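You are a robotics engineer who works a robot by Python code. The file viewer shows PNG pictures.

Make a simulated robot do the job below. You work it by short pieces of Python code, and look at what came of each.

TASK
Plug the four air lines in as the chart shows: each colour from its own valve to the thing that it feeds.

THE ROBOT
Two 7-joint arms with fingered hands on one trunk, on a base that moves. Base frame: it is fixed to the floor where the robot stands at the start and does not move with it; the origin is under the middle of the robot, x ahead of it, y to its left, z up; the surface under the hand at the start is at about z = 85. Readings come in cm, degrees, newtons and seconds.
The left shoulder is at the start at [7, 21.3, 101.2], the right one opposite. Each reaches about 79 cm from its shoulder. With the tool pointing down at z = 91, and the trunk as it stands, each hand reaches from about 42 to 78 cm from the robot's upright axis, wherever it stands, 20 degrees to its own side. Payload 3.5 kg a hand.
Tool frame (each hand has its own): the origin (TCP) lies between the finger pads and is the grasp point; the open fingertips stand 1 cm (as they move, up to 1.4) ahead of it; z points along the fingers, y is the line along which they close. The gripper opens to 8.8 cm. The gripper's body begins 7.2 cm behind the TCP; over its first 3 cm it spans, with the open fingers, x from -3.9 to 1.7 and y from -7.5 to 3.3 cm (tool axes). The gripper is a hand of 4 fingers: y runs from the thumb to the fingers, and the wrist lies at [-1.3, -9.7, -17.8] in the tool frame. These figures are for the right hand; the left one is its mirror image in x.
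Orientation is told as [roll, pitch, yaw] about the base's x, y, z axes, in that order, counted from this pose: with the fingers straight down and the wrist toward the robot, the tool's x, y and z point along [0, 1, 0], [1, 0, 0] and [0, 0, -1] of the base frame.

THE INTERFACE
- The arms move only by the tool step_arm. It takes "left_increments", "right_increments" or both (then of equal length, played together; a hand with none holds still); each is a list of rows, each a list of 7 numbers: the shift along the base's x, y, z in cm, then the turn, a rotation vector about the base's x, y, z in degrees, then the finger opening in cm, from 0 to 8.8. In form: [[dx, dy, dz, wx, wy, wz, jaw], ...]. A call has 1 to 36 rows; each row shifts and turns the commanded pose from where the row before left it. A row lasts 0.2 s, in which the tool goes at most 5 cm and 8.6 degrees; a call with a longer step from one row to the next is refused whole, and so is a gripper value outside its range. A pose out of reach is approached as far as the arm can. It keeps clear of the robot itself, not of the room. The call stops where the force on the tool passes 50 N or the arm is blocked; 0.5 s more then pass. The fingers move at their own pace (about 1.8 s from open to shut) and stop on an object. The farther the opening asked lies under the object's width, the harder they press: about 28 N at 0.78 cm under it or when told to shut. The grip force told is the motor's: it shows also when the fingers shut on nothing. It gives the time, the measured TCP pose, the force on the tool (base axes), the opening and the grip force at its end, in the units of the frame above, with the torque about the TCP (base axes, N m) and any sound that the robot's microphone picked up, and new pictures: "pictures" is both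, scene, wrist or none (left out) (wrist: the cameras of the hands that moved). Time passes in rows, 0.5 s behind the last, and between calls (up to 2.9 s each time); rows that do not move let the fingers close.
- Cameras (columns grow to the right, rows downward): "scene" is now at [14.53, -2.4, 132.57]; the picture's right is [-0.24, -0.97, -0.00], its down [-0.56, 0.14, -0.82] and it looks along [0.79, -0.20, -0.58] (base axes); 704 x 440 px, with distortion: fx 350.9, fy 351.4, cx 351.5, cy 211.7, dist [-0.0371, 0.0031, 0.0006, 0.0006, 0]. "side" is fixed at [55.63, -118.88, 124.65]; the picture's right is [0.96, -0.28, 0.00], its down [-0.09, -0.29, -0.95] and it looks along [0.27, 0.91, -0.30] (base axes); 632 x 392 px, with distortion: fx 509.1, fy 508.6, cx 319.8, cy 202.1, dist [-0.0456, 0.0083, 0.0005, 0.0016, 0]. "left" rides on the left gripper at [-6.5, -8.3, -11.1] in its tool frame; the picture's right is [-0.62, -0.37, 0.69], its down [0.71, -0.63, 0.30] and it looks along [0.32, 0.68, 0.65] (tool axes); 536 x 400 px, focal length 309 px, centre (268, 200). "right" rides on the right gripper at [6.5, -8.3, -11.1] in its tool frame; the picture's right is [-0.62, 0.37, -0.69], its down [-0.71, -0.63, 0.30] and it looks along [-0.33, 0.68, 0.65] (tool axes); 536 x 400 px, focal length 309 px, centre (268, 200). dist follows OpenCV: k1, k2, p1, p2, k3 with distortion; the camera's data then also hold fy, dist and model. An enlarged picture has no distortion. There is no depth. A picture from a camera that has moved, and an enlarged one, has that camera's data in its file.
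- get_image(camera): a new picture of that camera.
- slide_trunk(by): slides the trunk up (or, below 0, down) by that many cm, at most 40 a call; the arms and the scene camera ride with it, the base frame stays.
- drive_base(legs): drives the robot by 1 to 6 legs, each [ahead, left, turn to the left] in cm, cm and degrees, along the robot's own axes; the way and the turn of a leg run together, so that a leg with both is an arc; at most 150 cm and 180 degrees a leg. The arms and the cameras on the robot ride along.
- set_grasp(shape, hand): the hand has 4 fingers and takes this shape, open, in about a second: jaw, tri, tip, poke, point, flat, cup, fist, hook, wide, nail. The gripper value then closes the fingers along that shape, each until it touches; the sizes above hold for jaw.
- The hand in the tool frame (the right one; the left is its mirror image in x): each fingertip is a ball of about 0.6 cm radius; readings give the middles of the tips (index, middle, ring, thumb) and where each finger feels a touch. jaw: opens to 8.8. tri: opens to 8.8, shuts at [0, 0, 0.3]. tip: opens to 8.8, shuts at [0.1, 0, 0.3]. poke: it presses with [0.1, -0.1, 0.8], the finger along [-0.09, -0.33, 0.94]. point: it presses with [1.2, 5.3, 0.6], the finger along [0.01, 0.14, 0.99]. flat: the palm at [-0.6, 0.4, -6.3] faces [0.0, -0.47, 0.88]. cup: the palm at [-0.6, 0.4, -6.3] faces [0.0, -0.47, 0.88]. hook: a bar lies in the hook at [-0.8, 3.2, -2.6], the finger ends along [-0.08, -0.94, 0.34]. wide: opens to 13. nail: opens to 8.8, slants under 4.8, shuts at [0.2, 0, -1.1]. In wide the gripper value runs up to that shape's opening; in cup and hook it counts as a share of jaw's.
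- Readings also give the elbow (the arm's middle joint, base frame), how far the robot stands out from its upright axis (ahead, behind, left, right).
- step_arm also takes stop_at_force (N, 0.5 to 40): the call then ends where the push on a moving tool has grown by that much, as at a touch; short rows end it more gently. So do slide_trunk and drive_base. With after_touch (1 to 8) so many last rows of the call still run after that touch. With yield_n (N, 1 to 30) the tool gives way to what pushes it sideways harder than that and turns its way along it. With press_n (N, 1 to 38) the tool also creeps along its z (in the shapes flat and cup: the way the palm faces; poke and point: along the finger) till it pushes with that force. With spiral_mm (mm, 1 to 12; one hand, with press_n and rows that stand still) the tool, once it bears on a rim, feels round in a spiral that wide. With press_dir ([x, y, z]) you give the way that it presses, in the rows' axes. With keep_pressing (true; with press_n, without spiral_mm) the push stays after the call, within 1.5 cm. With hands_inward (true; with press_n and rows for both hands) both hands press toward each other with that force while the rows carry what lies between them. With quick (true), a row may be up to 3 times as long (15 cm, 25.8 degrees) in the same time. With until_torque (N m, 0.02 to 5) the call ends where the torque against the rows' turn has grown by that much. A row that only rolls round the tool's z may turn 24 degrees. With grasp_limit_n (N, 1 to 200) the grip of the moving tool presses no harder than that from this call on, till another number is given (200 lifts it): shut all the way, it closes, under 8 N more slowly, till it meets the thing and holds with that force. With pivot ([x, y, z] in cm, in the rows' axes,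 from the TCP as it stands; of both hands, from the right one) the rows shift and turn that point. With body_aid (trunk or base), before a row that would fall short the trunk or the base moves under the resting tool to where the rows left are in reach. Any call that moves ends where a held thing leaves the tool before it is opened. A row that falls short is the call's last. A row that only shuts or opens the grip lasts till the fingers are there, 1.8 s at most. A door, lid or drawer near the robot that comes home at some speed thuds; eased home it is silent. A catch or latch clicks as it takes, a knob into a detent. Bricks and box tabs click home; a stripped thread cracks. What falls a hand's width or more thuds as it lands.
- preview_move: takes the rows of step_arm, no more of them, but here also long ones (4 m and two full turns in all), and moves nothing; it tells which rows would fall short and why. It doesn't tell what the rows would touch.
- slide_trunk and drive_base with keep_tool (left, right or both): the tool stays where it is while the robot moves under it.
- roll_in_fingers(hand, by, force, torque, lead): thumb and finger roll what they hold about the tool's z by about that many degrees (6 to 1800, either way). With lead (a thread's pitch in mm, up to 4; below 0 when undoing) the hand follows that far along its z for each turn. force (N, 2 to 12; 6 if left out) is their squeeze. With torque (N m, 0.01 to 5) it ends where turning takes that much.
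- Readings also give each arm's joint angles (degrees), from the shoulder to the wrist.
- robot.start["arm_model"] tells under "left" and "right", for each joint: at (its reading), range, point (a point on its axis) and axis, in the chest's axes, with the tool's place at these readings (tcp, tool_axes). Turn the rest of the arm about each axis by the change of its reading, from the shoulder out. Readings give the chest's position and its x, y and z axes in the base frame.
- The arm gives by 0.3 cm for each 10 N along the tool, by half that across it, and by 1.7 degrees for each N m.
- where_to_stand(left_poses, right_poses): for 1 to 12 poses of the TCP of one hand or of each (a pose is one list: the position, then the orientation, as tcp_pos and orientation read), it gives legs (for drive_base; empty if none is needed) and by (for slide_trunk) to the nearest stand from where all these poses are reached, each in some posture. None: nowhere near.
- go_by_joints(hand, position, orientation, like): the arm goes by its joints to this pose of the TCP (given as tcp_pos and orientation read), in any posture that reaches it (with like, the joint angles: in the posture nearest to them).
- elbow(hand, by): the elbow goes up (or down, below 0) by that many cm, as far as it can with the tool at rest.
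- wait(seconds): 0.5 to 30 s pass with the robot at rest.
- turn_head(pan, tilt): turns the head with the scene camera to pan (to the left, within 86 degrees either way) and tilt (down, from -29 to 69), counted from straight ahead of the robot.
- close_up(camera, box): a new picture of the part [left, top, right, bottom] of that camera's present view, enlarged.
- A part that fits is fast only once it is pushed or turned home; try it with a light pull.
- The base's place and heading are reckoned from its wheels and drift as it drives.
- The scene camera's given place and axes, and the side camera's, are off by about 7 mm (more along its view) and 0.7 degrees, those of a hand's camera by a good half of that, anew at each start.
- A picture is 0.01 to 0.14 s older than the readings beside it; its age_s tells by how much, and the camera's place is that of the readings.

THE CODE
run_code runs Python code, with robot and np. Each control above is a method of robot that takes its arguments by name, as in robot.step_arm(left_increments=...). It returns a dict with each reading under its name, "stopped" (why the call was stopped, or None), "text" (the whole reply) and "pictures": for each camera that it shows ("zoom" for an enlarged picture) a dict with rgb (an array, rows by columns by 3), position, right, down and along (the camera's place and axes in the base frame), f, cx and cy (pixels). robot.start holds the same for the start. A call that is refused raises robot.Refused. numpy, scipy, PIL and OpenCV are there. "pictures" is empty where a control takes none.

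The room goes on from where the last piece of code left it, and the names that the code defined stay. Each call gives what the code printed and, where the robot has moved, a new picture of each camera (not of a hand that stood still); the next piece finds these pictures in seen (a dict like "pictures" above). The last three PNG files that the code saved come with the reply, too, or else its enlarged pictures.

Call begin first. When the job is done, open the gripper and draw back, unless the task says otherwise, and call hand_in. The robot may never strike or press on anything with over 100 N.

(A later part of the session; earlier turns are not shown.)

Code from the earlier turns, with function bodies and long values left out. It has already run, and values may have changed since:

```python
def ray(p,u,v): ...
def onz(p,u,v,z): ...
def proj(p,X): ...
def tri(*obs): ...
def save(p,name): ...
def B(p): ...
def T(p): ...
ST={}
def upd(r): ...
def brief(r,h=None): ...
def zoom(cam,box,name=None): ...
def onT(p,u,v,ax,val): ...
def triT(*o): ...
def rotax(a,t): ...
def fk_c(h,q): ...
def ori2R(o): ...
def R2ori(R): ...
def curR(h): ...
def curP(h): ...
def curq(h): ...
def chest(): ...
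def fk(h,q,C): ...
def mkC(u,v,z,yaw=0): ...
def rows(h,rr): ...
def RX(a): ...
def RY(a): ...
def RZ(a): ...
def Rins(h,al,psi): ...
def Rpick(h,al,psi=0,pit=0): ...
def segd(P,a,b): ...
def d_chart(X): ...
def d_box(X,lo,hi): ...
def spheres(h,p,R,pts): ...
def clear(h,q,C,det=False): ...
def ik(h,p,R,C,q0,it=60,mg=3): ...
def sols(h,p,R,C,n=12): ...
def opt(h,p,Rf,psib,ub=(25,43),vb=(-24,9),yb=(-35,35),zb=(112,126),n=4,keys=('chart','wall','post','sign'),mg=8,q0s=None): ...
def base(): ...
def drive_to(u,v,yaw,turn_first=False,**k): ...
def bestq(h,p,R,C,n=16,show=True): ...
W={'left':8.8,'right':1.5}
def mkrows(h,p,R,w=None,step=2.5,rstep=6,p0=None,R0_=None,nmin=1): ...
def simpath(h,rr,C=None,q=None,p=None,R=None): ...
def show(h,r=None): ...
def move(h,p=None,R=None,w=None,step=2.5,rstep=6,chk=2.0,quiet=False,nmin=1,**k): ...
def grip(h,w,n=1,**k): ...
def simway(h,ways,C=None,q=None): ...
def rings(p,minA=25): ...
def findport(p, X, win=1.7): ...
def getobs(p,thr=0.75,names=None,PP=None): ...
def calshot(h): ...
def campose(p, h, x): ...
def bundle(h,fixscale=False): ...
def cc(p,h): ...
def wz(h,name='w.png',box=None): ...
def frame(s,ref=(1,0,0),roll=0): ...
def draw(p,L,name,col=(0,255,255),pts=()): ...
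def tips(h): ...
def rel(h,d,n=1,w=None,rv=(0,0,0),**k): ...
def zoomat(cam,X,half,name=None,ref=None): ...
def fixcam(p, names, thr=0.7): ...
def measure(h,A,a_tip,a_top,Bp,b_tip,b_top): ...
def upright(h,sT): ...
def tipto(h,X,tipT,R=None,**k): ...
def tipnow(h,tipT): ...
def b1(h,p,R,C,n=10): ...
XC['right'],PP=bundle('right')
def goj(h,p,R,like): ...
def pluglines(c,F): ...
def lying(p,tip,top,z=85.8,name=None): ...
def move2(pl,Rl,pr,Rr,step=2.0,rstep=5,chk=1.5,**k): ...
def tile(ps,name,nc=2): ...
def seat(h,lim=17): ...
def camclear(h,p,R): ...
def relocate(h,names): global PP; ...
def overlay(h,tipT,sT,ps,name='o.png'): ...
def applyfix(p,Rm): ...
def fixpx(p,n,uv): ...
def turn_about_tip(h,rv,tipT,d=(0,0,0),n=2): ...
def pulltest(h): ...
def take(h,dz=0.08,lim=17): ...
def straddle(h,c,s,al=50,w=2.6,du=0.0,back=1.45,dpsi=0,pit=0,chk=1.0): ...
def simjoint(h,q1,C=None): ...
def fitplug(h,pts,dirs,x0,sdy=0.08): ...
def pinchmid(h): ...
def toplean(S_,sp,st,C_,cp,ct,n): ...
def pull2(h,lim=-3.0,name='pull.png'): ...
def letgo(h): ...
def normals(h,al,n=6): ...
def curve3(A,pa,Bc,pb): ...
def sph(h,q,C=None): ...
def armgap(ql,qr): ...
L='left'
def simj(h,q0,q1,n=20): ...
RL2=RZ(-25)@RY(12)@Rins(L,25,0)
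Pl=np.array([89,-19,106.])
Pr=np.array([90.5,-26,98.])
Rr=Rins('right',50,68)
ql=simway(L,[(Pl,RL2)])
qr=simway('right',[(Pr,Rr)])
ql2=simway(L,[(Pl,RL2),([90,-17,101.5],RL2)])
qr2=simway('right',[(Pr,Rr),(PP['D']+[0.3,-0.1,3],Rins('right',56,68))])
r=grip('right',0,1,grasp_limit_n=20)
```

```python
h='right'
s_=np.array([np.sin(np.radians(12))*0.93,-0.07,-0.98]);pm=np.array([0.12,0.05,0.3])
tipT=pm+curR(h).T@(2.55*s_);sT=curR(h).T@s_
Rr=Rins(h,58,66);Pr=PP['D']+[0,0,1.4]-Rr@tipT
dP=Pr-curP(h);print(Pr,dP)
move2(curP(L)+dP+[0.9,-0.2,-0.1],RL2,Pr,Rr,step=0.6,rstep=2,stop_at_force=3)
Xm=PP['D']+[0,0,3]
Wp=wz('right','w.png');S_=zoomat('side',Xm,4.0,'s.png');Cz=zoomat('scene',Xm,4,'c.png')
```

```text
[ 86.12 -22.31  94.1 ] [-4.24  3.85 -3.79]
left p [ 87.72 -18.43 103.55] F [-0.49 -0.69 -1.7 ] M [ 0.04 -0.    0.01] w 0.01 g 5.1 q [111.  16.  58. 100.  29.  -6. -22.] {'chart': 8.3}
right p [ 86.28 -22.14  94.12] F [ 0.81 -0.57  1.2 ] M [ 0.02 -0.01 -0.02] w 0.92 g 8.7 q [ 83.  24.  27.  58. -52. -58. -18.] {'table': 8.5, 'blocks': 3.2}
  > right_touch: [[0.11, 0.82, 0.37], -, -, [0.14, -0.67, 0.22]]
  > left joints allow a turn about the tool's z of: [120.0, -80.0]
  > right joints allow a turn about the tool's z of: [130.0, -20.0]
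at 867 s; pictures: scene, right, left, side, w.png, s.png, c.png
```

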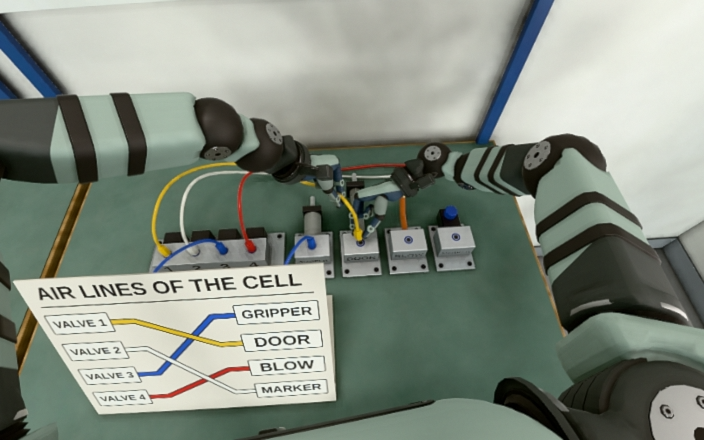

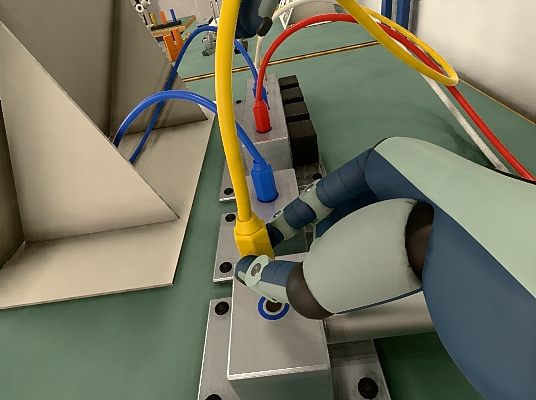

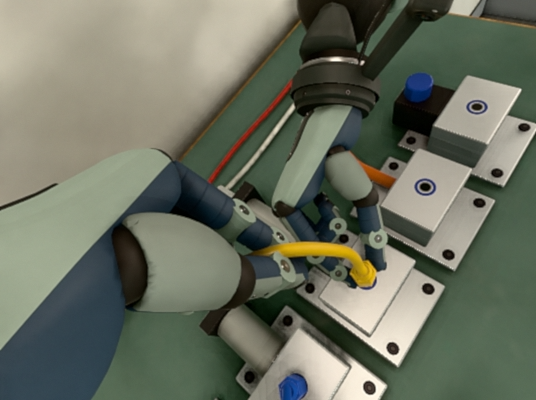

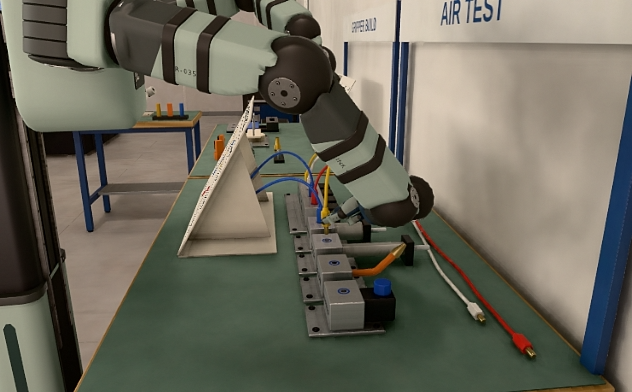

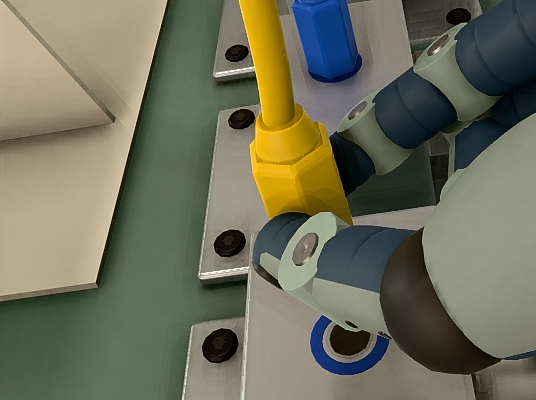

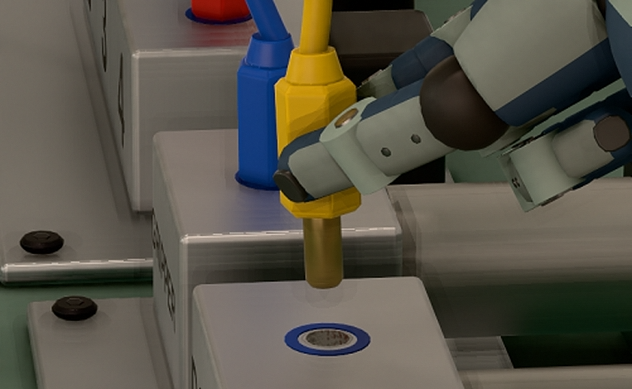

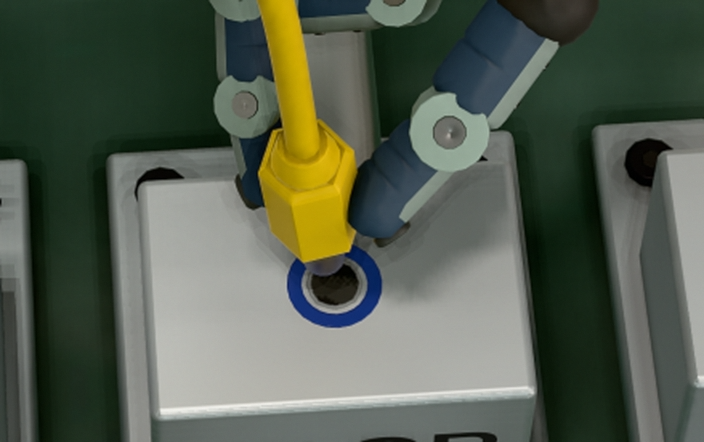

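```python
Sf=fixpx(S_,'D',(327,339));Cf=fixpx(Cz,'D',(334,285))
tipT,sT=measure(h,Sf,(324,283),(313,52),Cf,(324,259),(302,143));print(PP['D'],tipnow(h,tipT)-PP['D'])
```

```text
tip [ 85.98 -21.97  91.25] [0.01, 0.01] top [ 85.81 -21.47  96.09] [0.01, 0.01] len 4.86 lean of top toward u,v (deg) [-2.02  5.94]
in tool: tip [-2.26  0.02  1.79] dir [-0.88 -0.08  0.46]
[ 86.02 -22.19  90.1 ] [-0.03  0.22  1.15]
at 867 s; pictures: none, as the robot has not moved
```

```python
Rr=upright(h,sT);Pr=PP['D']+[0,0,0.5]-Rr@tipT;dP=Pr-curP(h);print(dP)
move2(curP(L)+dP+[0.2,-0.5,-0.15],RL2,Pr,Rr,step=0.25,rstep=1.5,stop_at_force=3)
print(tipnow(h,tipT)-PP['D'])
S_=zoomat('side',Xm,4.0,'s.png');Cz=zoomat('scene',Xm,4,'c.png')
```

```text
[ 0.13 -0.51 -0.7 ]
left p [ 88.25 -19.58 102.64] F [ 0.45 -0.23 -0.7 ] M [ 0.02 -0.03  0.01] w 0.01 g 5.1 q [109.  14.  58.  97.  28.  -6. -23.] {'chart': 8.2}
right p [ 86.38 -22.75  93.41] F [ 0.81 -0.57  0.  ] M [ 0.02 -0.03  0.02] w 0.92 g 8.9 q [ 72.  26.  42.  49. -52. -69. -18.] {'table': 7.5, 'blocks': 2.2}
  > right_touch: [[0.16, 0.95, 0.32], -, -, [0.03, -0.61, 0.22]]
  > left joints allow a turn about the tool's z of: [110.0, -80.0]
  > right joints allow a turn about the tool's z of: [140.0, -10.0]
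[-0.03 -0.1   0.49]
at 869 s; pictures: scene, right, left, side, s.png, c.png
```

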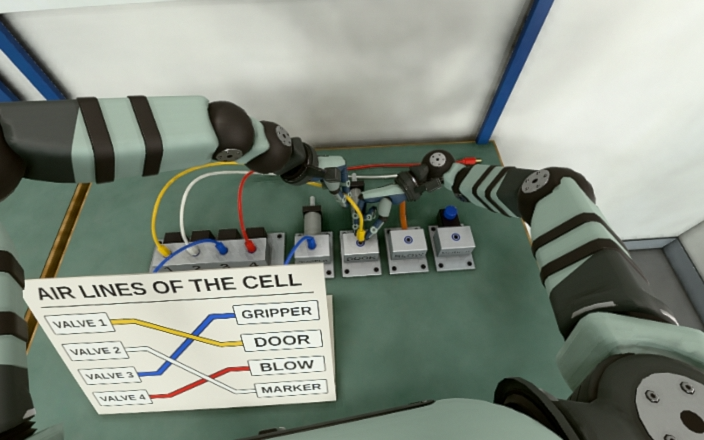

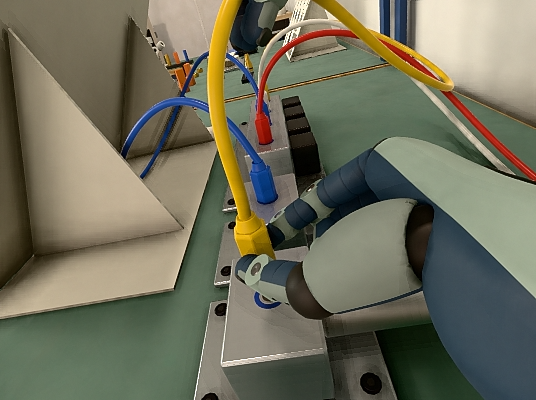

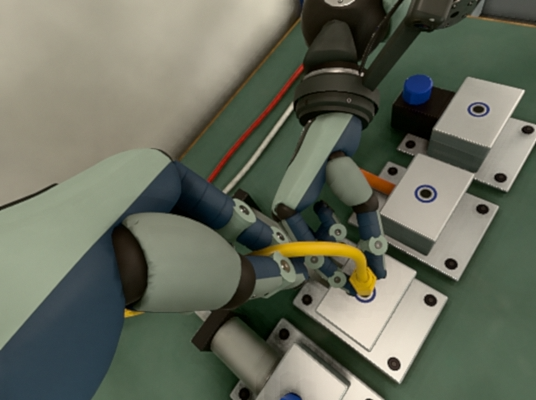

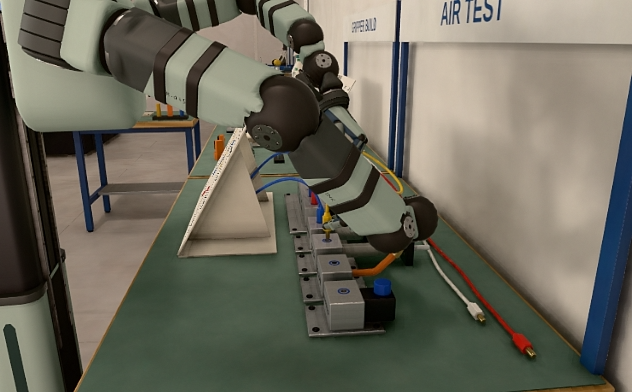

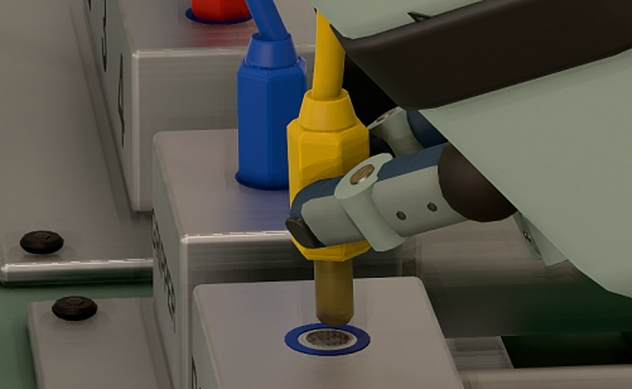

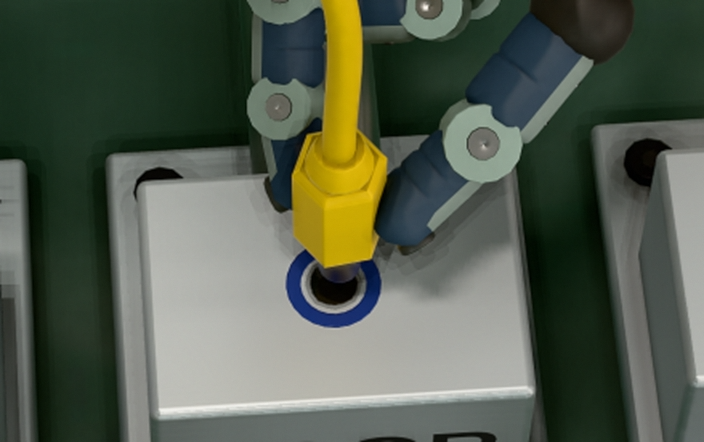

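```python
Sf=fixpx(S_,'D',(327,339));Cf=fixpx(Cz,'D',(334,285))
tipT,sT=measure(h,Sf,(335,321),(325,95),Cf,(341,264),(340,151));print(tipnow(h,tipT)-PP['D'])
NZ=np.array([[98.1,-32.2,93],[96.5,-32.2,91.4],[95,-32.2,89.8],[93.2,-32.2,88.3]]);KN=np.array([[92,-42.1,90.2]])
def obst(h,p,R,q=None):
    q,e=ik(h,np.array(p,float),R,chest(),curq(h) if q is None else q);S=sph(h,q);X=S[:,:3];r=S[:,3]
    dn=np.linalg.norm(X[:,None]-NZ[None],axis=2).min(1)-r-0.6
    dk=np.linalg.norm(X-KN[0],axis=1)-r-1.7
    dc=np.minimum(d_box(X,[88.6,-23.7,85],[101,-20.9,89.4]),d_box(X,[101,-24.2,85],[103,-20.4,90]))-r
    db=np.min([d_box(X,[83.4,PP[k][1]-3.3,85],[88.6,PP[k][1]+3.3,90.1]) for k in 'GDBM'],axis=0)-r
    f=lambda d:(round(float(d.min()),1),int(d.argmin()))
    return dict(e=round(e,1),nozzle=f(dn),knob=f(dk),cyl=f(dc),blk=f(db),table=f(X[:,2]-85-r))
print(obst(h,curP(h),curR(h)));print(obst(h,curP(h)-[0,0,1.5],curR(h)))
for dps in (-10,-20): print(dps,obst(h,curP(h)-[0,0,1.5],RZ(dps)@curR(h)))
for al,ps in((50,48),(50,60),(50,66),(45,66)): print(al,ps,obst(h,PP['D']+[0.3,-0.1,1.0],Rins(h,al,ps)))
print(sph(h,curq(h))[10:16])
```

```text
tip [ 86.19 -22.33  90.56] [0.03, 0.03] top [ 85.98 -22.17  95.4 ] [0.02, 0.02] len 4.85 lean of top toward u,v (deg) [-2.47  1.87]
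in tool: tip [-2.38  0.07  1.63] dir [-0.91 -0.1   0.41]
[ 0.17 -0.14  0.46]
{'e': 0, 'nozzle': (0.8, 14), 'knob': (2.5, 10), 'cyl': (3.0, 21), 'blk': (2.7, 21), 'table': (7.4, 21)}
{'e': 0, 'nozzle': (-0.2, 14), 'knob': (1.1, 10), 'cyl': (1.5, 21), 'blk': (1.4, 21), 'table': (5.9, 21)}
-10 {'e': 0, 'nozzle': (0.8, 14), 'knob': (2.2, 11), 'cyl': (1.6, 21), 'blk': (1.2, 21), 'table': (5.9, 21)}
-20 {'e': 0, 'nozzle': (2.3, 14), 'knob': (1.9, 11), 'cyl': (1.9, 21), 'blk': (1.0, 21), 'table': (5.9, 21)}
50 48 {'e': 0, 'nozzle': (3.5, 14), 'knob': (5.6, 11), 'cyl': (1.7, 21), 'blk': (1.0, 21), 'table': (5.9, 21)}
50 60 {'e': 0, 'nozzle': (2.3, 14), 'knob': (6.1, 11), 'cyl': (1.5, 21), 'blk': (1.2, 21), 'table': (5.9, 21)}
50 66 {'e': 0, 'nozzle': (1.8, 14), 'knob': (6.0, 10), 'cyl': (1.5, 21), 'blk': (1.3, 21), 'table': (5.9, 21)}
45 66 {'e': 0, 'nozzle': (2.8, 14), 'knob': (7.8, 13), 'cyl': (1.9, 21), 'blk': (1.5, 21), 'table': (6.3, 21)}
[[ 91.77 -43.88 100.23   5.8 ]
 [ 96.85 -38.74  99.81   4.5 ]
 [ 94.31 -41.31 100.02   4.5 ]
 [ 94.72 -33.98  98.05   4.2 ]
 [ 93.58 -31.32  97.15   4.6 ]
 [ 88.73 -34.74 104.44   2.4 ]]
at 869 s; pictures: none, as the robot has not moved
```

```python
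Rr=RZ(-12)@curR(h);Pr=PP['D']+[-0.02,0,0.4]-Rr@tipT
move(h,Pr,Rr,step=0.2,rstep=2.5,stop_at_force=3);e=tipnow(h,tipT)-PP['D'];print(e)
def rel2(dl,dr,n,**k):
    r=robot.step_arm(**rows('left',[[*(B(dl)/n),0,0,0,W['left']]]*n),**rows('right',[[*(B(dr)/n),0,0,0,W['right']]]*n),**k);upd(r);show('left');show('right',r);return r
rel2([0,0,-1.1],[-e[0]*0.8,-e[1]*0.8,-1.05],n=8,stop_at_force=4)
print(tipnow(h,tipT)-PP['D'],obst(h,curP(h),curR(h)))
S_=zoomat('side',Xm,4.0,'s.png');Cz=zoomat('scene',Xm,4,'c.png')
```

```text
right p [ 86.04 -22.54  93.4 ] F [ 0.04 -0.81 -1.3 ] M [ 0.01 -0.03 -0.04] w 1.07 g 8.4 q [ 80.  30.  28.  65. -54. -47. -20.] {'table': 7.5, 'blocks': 2.2}
  > right_touch: [[0.06, 0.97, 0.27], -, -, [0.12, -0.6, 0.3]]
  > right joints allow a turn about the tool's z of: [170.0, -20.0]
[-0.08  0.11  0.45]
left p [ 88.19 -19.68 101.58] F [ 0.68 -0.39  0.1 ] M [-0.    0.01 -0.01] w 0.01 g 5.2 q [108.  14.  58.  97.  27.  -5. -24.] {'chart': 7.8}
right p [ 86.02 -22.67  92.43] F [-1.17 -1.42  1.9 ] M [-0.    0.02  0.02] w 1.04 g 15.1 q [ 78.  30.  30.  62. -54. -49. -20.] {'table': 6.6, 'blocks': 1.3}
  > right_touch: [[0.12, 0.92, 0.34], -, -, [0.21, -0.58, 0.17]]
  > left joints allow a turn about the tool's z of: [110.0, -80.0]
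  > right joints allow a turn about the tool's z of: [170.0, -20.0]
[-0.1  -0.02 -0.52] {'e': 0, 'nozzle': (1.6, 14), 'knob': (2.4, 11), 'cyl': (2.1, 21), 'blk': (1.5, 21), 'table': (6.4, 21)}
at 876 s; pictures: scene, right, left, side, s.png, c.png
```

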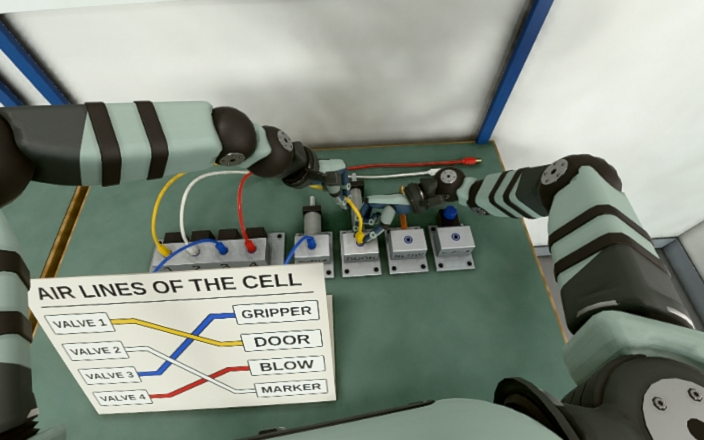

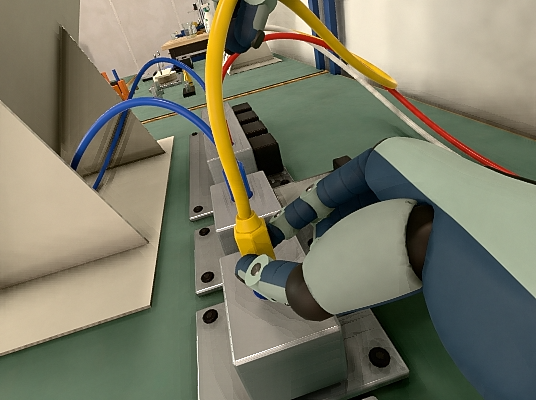

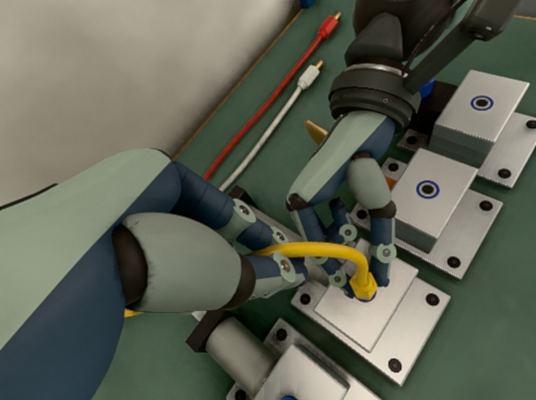

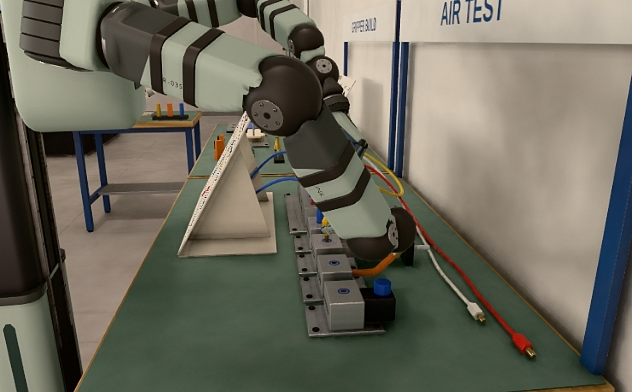

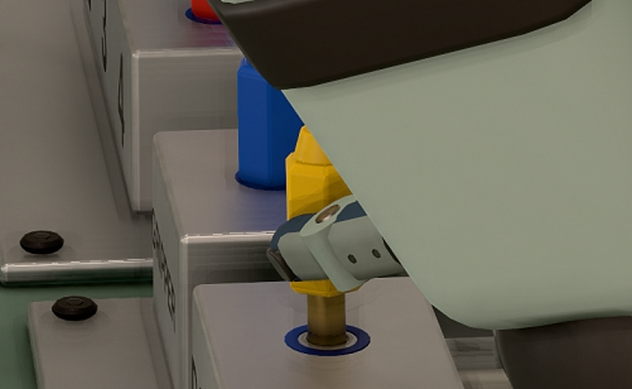

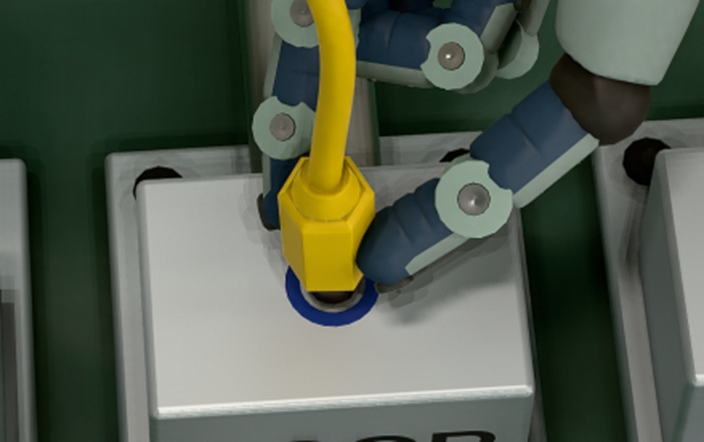

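```python
rel2([0,0,-0.8],[0,-0.03,-0.7],n=7,stop_at_force=5)
print(tipnow(h,tipT)-PP['D'],obst(h,curP(h),curR(h)),curP(h)+curR(h)@pinchmid(h))
S_=zoomat('side',Xm,4.0,'s.png');Cz=zoomat('scene',Xm,4,'c.png')
```

```text
left p [ 88.18 -19.63 100.88] F [ 0.53 -0.11  0.4 ] M [-0.03  0.    0.  ] w 0.01 g 4.9 q [107.  14.  57.  96.  27.  -4. -24.] {'chart': 7.3, 'blocks': 11.8}
right p [ 86.18 -22.66  91.86] F [ 0.35 -0.85  4.3 ] M [ 0.08  0.   -0.03] w 0.93 g 20.1 q [ 76.  29.  31.  60. -55. -50. -20.] {'table': 5.9, 'blocks': 0.6}
  > right_touch: [[0.07, 0.85, 0.34], -, -, [0.11, -0.62, 0.08]]
  > left joints allow a turn about the tool's z of: [110.0, -80.0]
  > right joints allow a turn about the tool's z of: [160.0, -20.0]
[ 0.07 -0.   -1.09] {'e': 0, 'nozzle': (1.2, 14), 'knob': (1.8, 11), 'cyl': (1.6, 21), 'blk': (1.0, 21), 'table': (5.8, 21)} [ 86.06 -22.43  91.85]
at 878 s; pictures: scene, right, left, side, s.png, c.png
```

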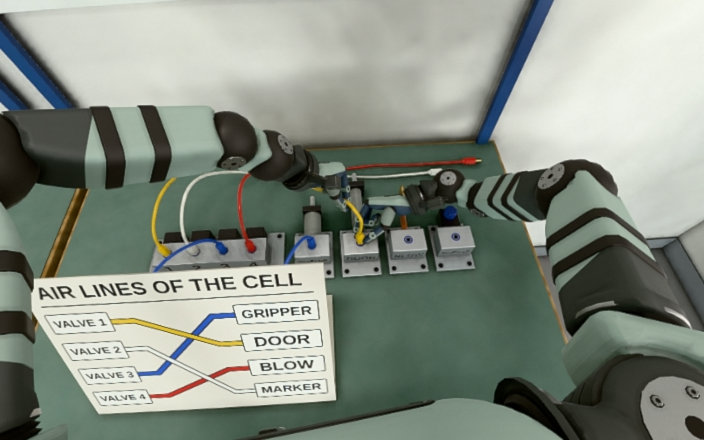

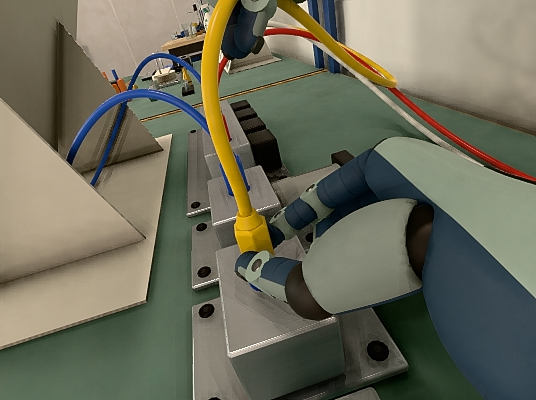

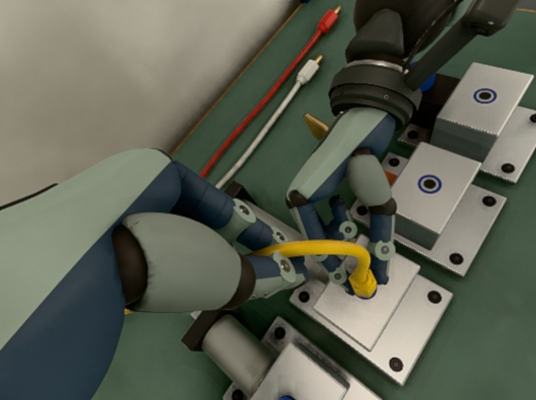

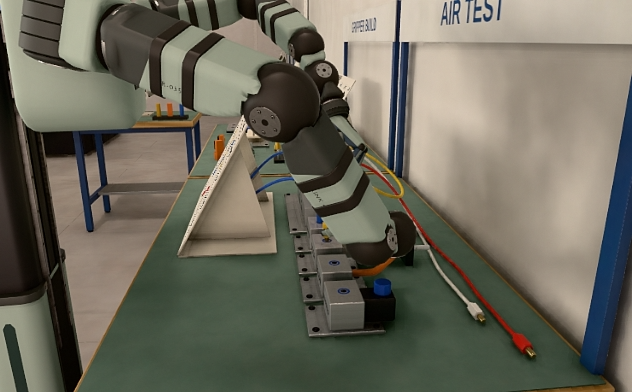

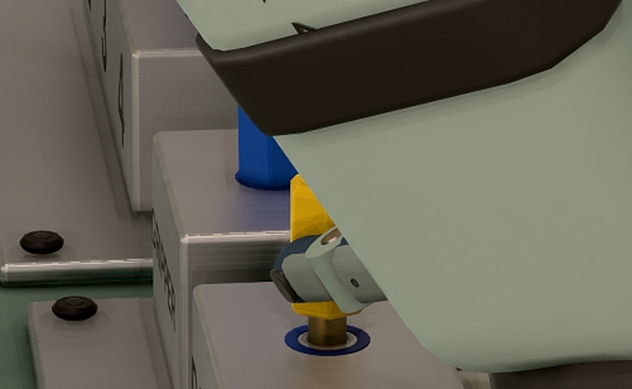

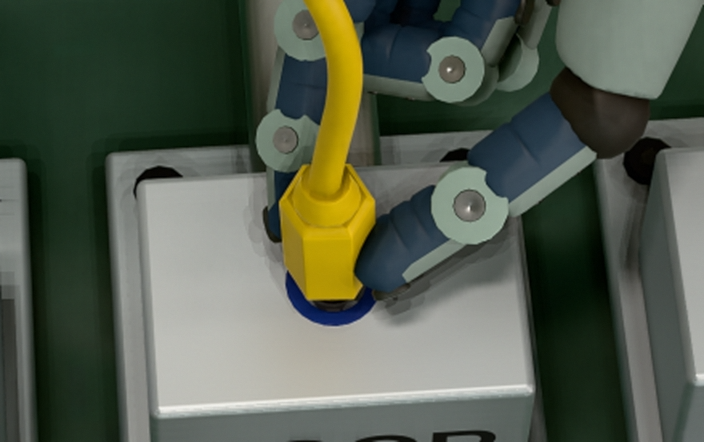

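```python
rel(h,[0,0,0.12],n=1)
r=grip(h,2.3,3,grasp_limit_n=17)
ps=np.degrees(np.arctan2(curR(h)[1,1],curR(h)[0,1]));print(ps)
Rn=Rins(h,50,ps);pm=np.array([0.05,-0.08,0.3]);tg=np.array([86.04,-22.33,92.05])-Rn@pm
move(h,tg,Rn,step=0.3,rstep=2.5,stop_at_force=4)
e=tg-curP(h);print(e)
if np.linalg.norm(e)>0.15: rel(h,e*0.8,n=2)
S0=zoomat('scene',Xm,4,'c0.png')
r=grip(h,0,3,grasp_limit_n=17);show(h,r);print(ST[h+'_fingertips'],curP(h)+curR(h)@pinchmid(h),armgap(curq(L),curq(h)))
S_=zoomat('side',Xm,4.0,'s.png');Cz=zoomat('scene',Xm,4,'c.png')
```

```text
right p [ 86.16 -22.65  91.87] F [ 0.66 -2.02  4.5 ] M [ 0.05 -0.02  0.  ] w 0.89 g 19.8 q [ 76.  29.  31.  60. -55. -50. -20.] {'table': 5.9, 'blocks': 0.6}
  > right_touch: [[0.06, 0.89, 0.25], -, -, [0.24, -0.61, 0.14]]
  > right joints allow a turn about the tool's z of: [160.0, -20.0]
53.7
right p [ 86.17 -22.38  91.96] F [-0.39  1.05 -1.5 ] M [-0.02  0.03  0.01] w 2.23 g 0.0 q [ 93.  24.  14.  78. -47. -34. -29.] {'table': 7.1, 'blocks': 1.8}
  > right joints allow a turn about the tool's z of: [120.0, -40.0]
[ 0.13 -0.04  0.24]
right p [ 86.12 -22.47  92.25] F [ 0.59  0.71 -0.3 ] M [ 0.04  0.02 -0.01] w 2.23 g 0.1 q [ 94.  24.  14.  78. -47. -34. -29.] {'table': 7.3, 'blocks': 2.0}
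  > right joints allow a turn about the tool's z of: [150.0, -40.0]
right p [ 86.12 -22.45  92.22] F [ 0.45 -0.23 -0.5 ] M [-0.01  0.02 -0.04] w 0.9 g 16.6 q [ 94.  24.  14.  78. -47. -33. -29.] {'table': 7.3, 'blocks': 2.0}
  > left_mean force: [0.16, 0.29, 0.2]
  > right_mean force: [0.09, -0.28, -0.09]
  > right_touch: [[0.19, 0.66, 0.34], -, -, [0.01, -0.88, 0.17]]
  > right joints allow a turn about the tool's z of: [150.0, -40.0]
[[0.19, 0.82, 0.31], [-0.68, -0.31, -4.75], [-2.12, -0.53, -5.33], [0.1, -1.24, 0.21]] [ 85.85 -22.38  92.13] (5.3, (np.int64(20), np.int64(18)))
at 886 s; pictures: scene, right, side, c0.png, s.png, c.png
```

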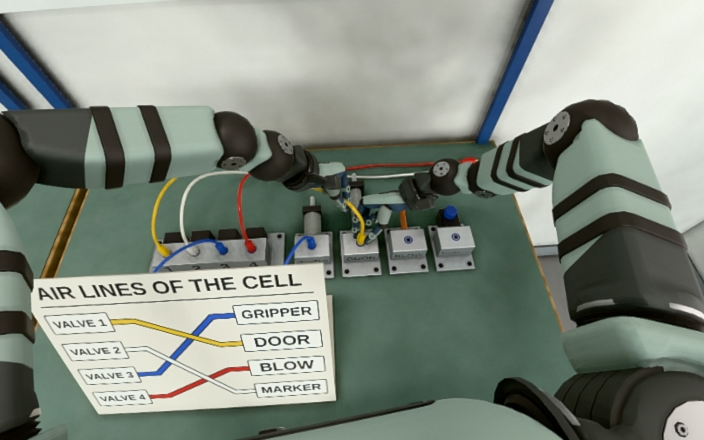

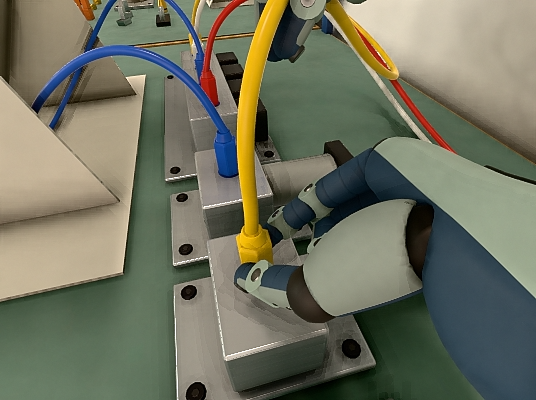

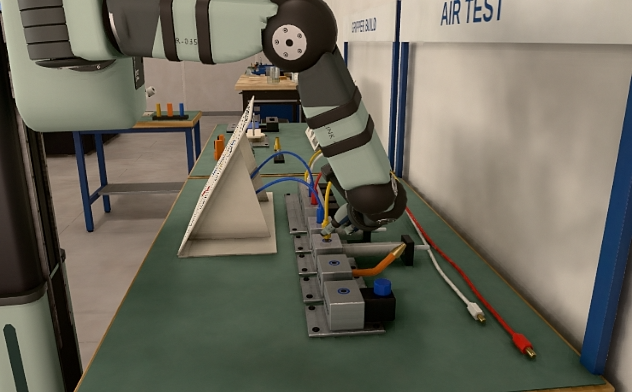

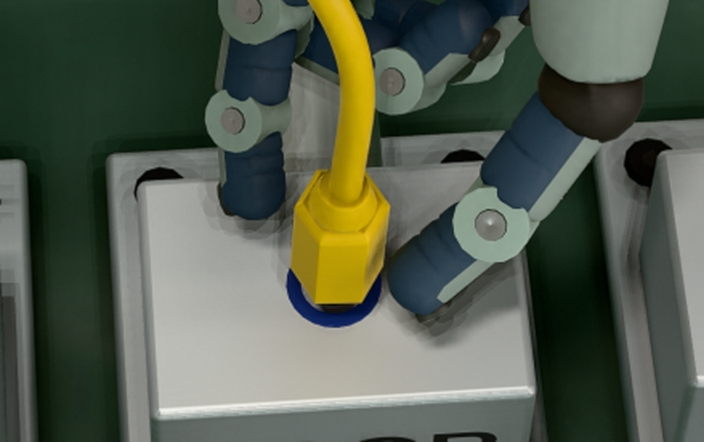

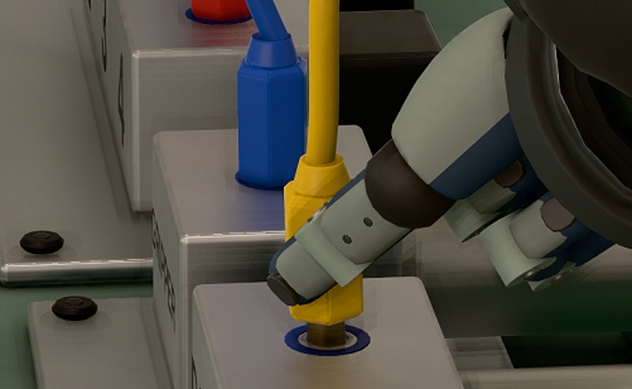

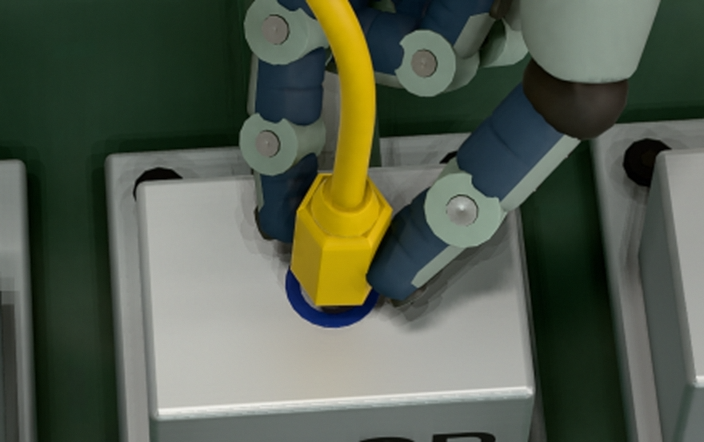

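```python
rel(h,[0.08,0.1,0],n=1)
r=grip(h,0,2,grasp_limit_n=25)
rel(L,[0,0,-0.4],n=2)
r=rel(h,[0,0,-1.6],n=16,stop_at_force=21)
print(ST[h+'_fingertips'],curP(h)+curR(h)@pinchmid(h))
S_=zoomat('side',Xm,4.0,'s.png');Cz=zoomat('scene',Xm,4,'c.png')
```

```text
right p [ 86.2  -22.6   92.27] F [-1.17 -1.42  0.3 ] M [-0.04  0.    0.04] w 0.9 g 17.2 q [ 94.  24.  14.  78. -46. -33. -29.] {'table': 7.3, 'blocks': 2.0}
  > right_touch: [[0.24, 0.62, 0.26], -, -, [0.01, -0.86, 0.21]]
  > right joints allow a turn about the tool's z of: [120.0, -40.0]
left p [ 88.34 -19.45 100.29] F [ 0.05 -0.3   1.1 ] M [-0.02 -0.02  0.  ] w 0.01 g 5.1 q [107.  14.  57.  96.  26.  -4. -24.] {'chart': 7.3, 'blocks': 11.4}
  > right_touch: [[0.11, 0.62, 0.24], -, -, [0.01, -0.82, 0.16]]
  > left joints allow a turn about the tool's z of: [110.0, -80.0]
right p [ 86.32 -22.4   91.36] F [-1.6  -3.63 14.5 ] M [0.01 0.05 0.02] w 0.82 g 25.0 q [ 91.  24.  15.  74. -47. -34. -29.] {'table': 6.4, 'blocks': 1.1}
  > right_touch: [[0.13, 0.52, 0.31], -, -, [0.19, -1.04, 0.21]]
  > right joints allow a turn about the tool's z of: [120.0, -30.0]
  > heard: snap
[[0.08, 0.78, 0.29], [-0.69, -0.14, -4.91], [-2.07, -0.3, -5.53], [0.24, -1.3, 0.21]] [ 85.92 -22.44  91.31]
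at 891 s; pictures: scene, right, left, side, s.png, c.png
```

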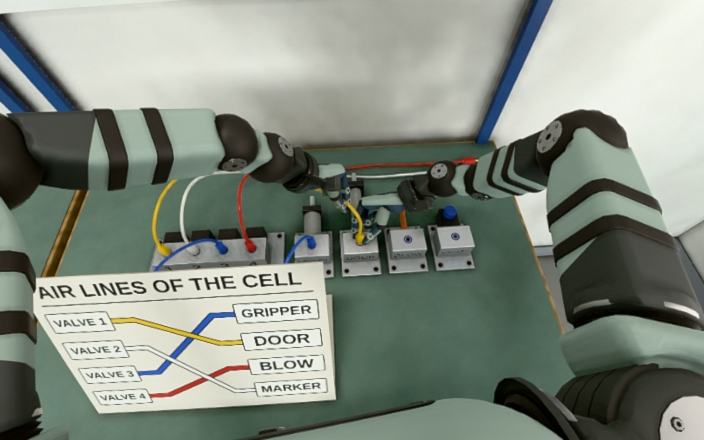

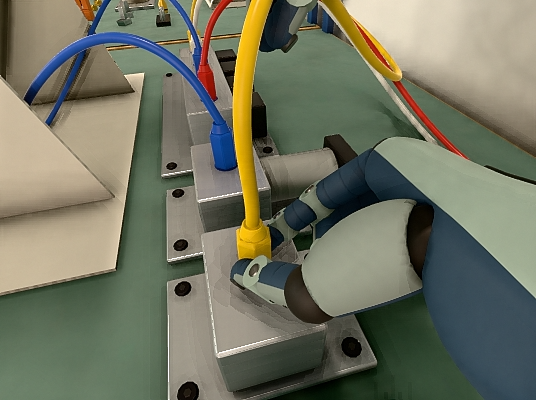

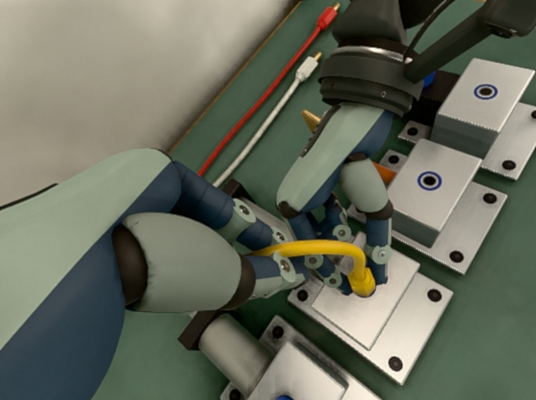

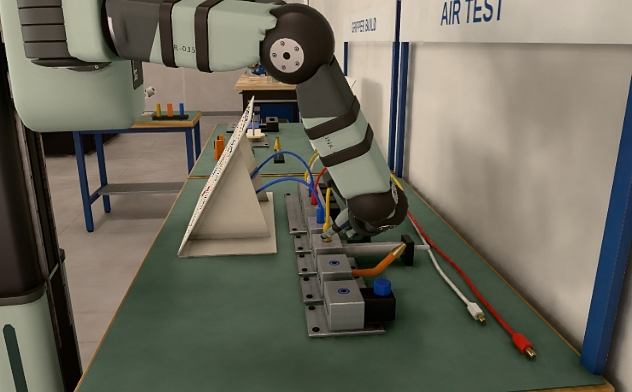

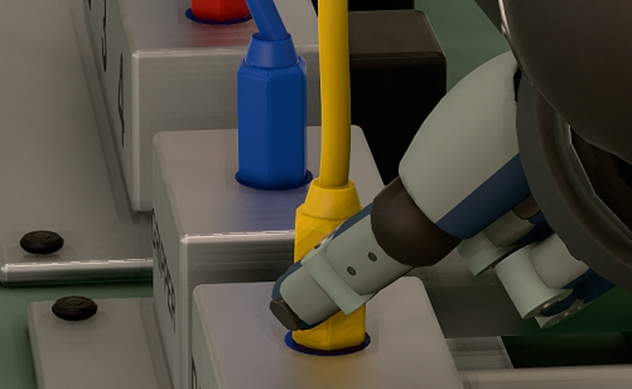

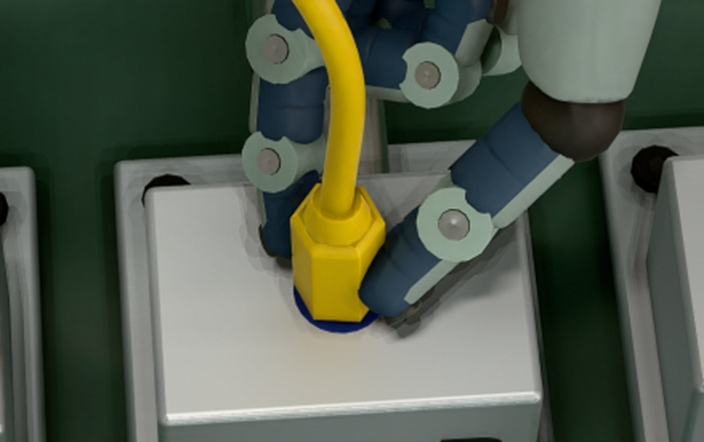

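```python
r=grip(L,3.5,4,grasp_limit_n=17)
rel(L,-6*curR(L)[:,2]+[0,0,3],n=7,stop_at_force=3)
pull2(h)
Cz=zoomat('scene',[92,-14,96],13,'c.png')
```

```text
left p [ 90.27 -17.61 108.64] F [ 0.6  -0.51  0.2 ] M [-0.01 -0.03 -0.02] w 3.46 g 0.1 q [116.  16.  59.  94.  30. -16. -23.] {}
  > right_touch: [[0.21, 0.55, 0.3], -, -, [0.04, -1.06, 0.13]]
  > left joints allow a turn about the tool's z of: [100.0, -70.0]
  pull [-2.7  -3.86 11.87] rise 0.06
  pull [-2.97 -4.23  7.77] rise 0.16
  pull [-2.74 -3.39  5.49] rise 0.12
  pull [-2.94 -2.11  1.31] rise 0.3
  pull [-3.55 -1.76  0.14] rise 0.31
  pull [-3.26 -1.13  0.08] rise 0.31
  pull [-2.52 -1.06 -0.21] rise 0.34
  pull [-1.39  0.27 -0.19] rise 0.34
  pull [-2.13  0.58 -3.73] rise 0.39
right p [ 86.33 -22.39  91.72] F [-1.23 -0.52 -0.5 ] M [-0.01  0.02  0.01] w 0.72 g 25.4 q [ 92.  24.  14.  76. -47. -34. -29.] {'table': 6.8, 'blocks': 1.5}
at 906 s; pictures: scene, right, left, side, pull.png, c.png
```

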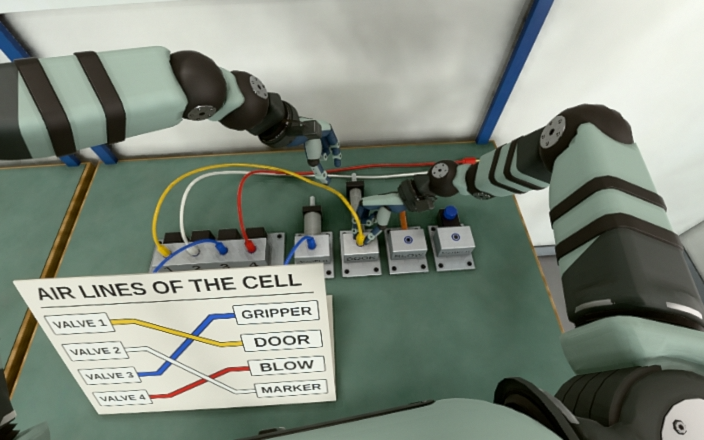

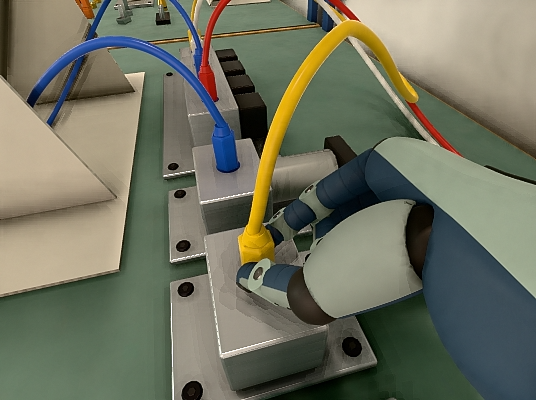

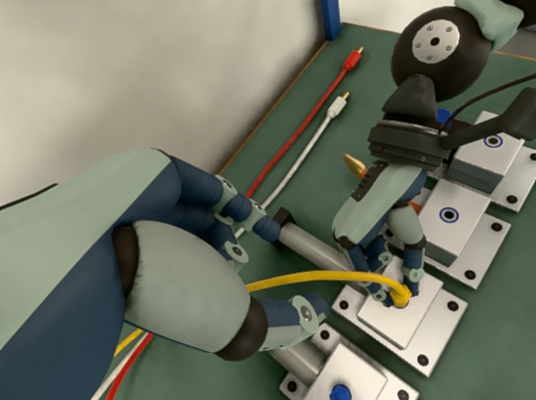

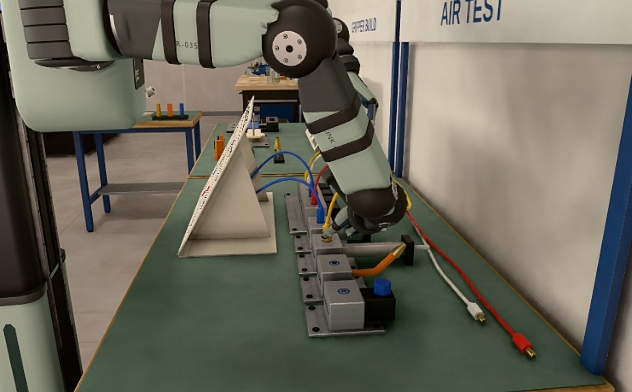

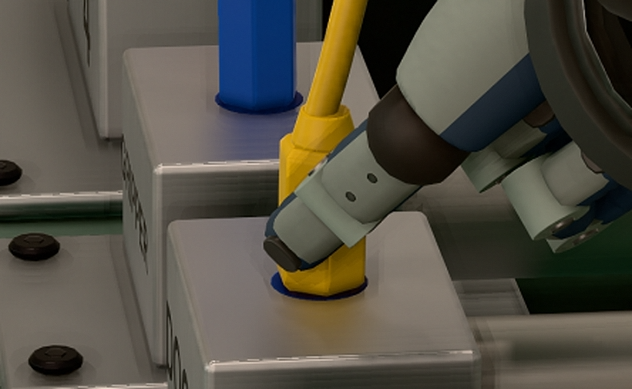

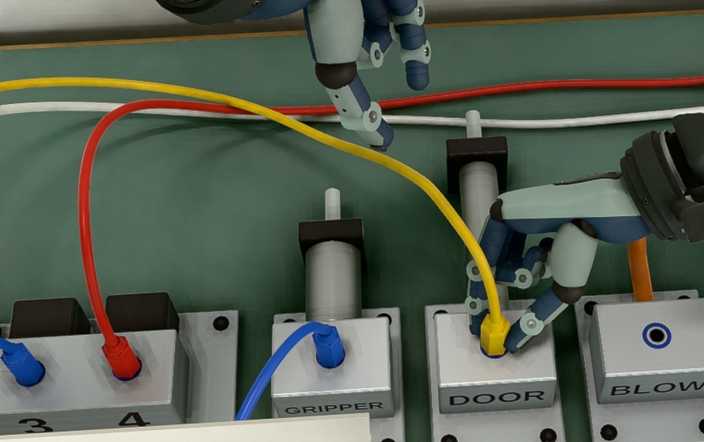

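```python
letgo(h)
rel(h,[0.5,-3,4],n=4,stop_at_force=5)
move(L,[88,-8,118],RL2,stop_at_force=6,step=2.5)
S_=zoomat('side',Xm,4.0,'s.png');Cz=zoomat('scene',[98,-35,88],14,'c.png')
```

```text
right p [ 86.4  -22.32  91.51] F [-0.39 -3.01  6.5 ] M [0.02 0.05 0.02] w 0.64 g 25.0 q [ 92.  24.  14.  76. -47. -34. -29.] {'table': 6.4, 'blocks': 1.1}
  > right_touch: [[0.04, 0.65, 0.32], -, -, [0.11, -0.83, 0.28]]
  > right joints allow a turn about the tool's z of: [130.0, -30.0]
right p [ 86.38 -22.27  91.47] F [ 0.15 -0.28  0.8 ] M [ 0.   -0.02  0.02] w 2.9 g 0.0 q [ 92.  24.  14.  76. -47. -34. -29.] {'table': 6.4, 'blocks': 1.1}
  > left_mean force: [0.04, -0.05, -0.02]
  > right_mean force: [-0.26, -0.71, 0.66]
  > right joints allow a turn about the tool's z of: [130.0, -30.0]
right p [ 88.4  -23.86  94.17] F [ 0.54 -0.21  0.3 ] M [-0.02  0.01  0.02] w 2.9 g 0.1 q [ 95.  26.  15.  74. -47. -38. -26.] {'table': 9.2, 'blocks': 3.9}
  > right joints allow a turn about the tool's z of: [140.0, -30.0]
right p [ 88.82 -26.98  98.19] F [ 0.48  0.18 -0.6 ] M [ 0.01 -0.01 -0.01] w 2.9 g 0.1 q [102.  30.  12.  78. -48. -42. -25.] {'blocks': 7.9}
  > right joints allow a turn about the tool's z of: [170.0, -30.0]
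left p [ 87.77  -7.99 117.86] F [1.08 0.19 0.1 ] M [-0.    0.01 -0.03] w 3.51 g 0.1 q [132.  33.  58. 102.  37. -29. -27.] {}
  > left joints allow a turn about the tool's z of: [120.0, -90.0]
at 921 s; pictures: scene, right, left, side, s.png, c.png
```

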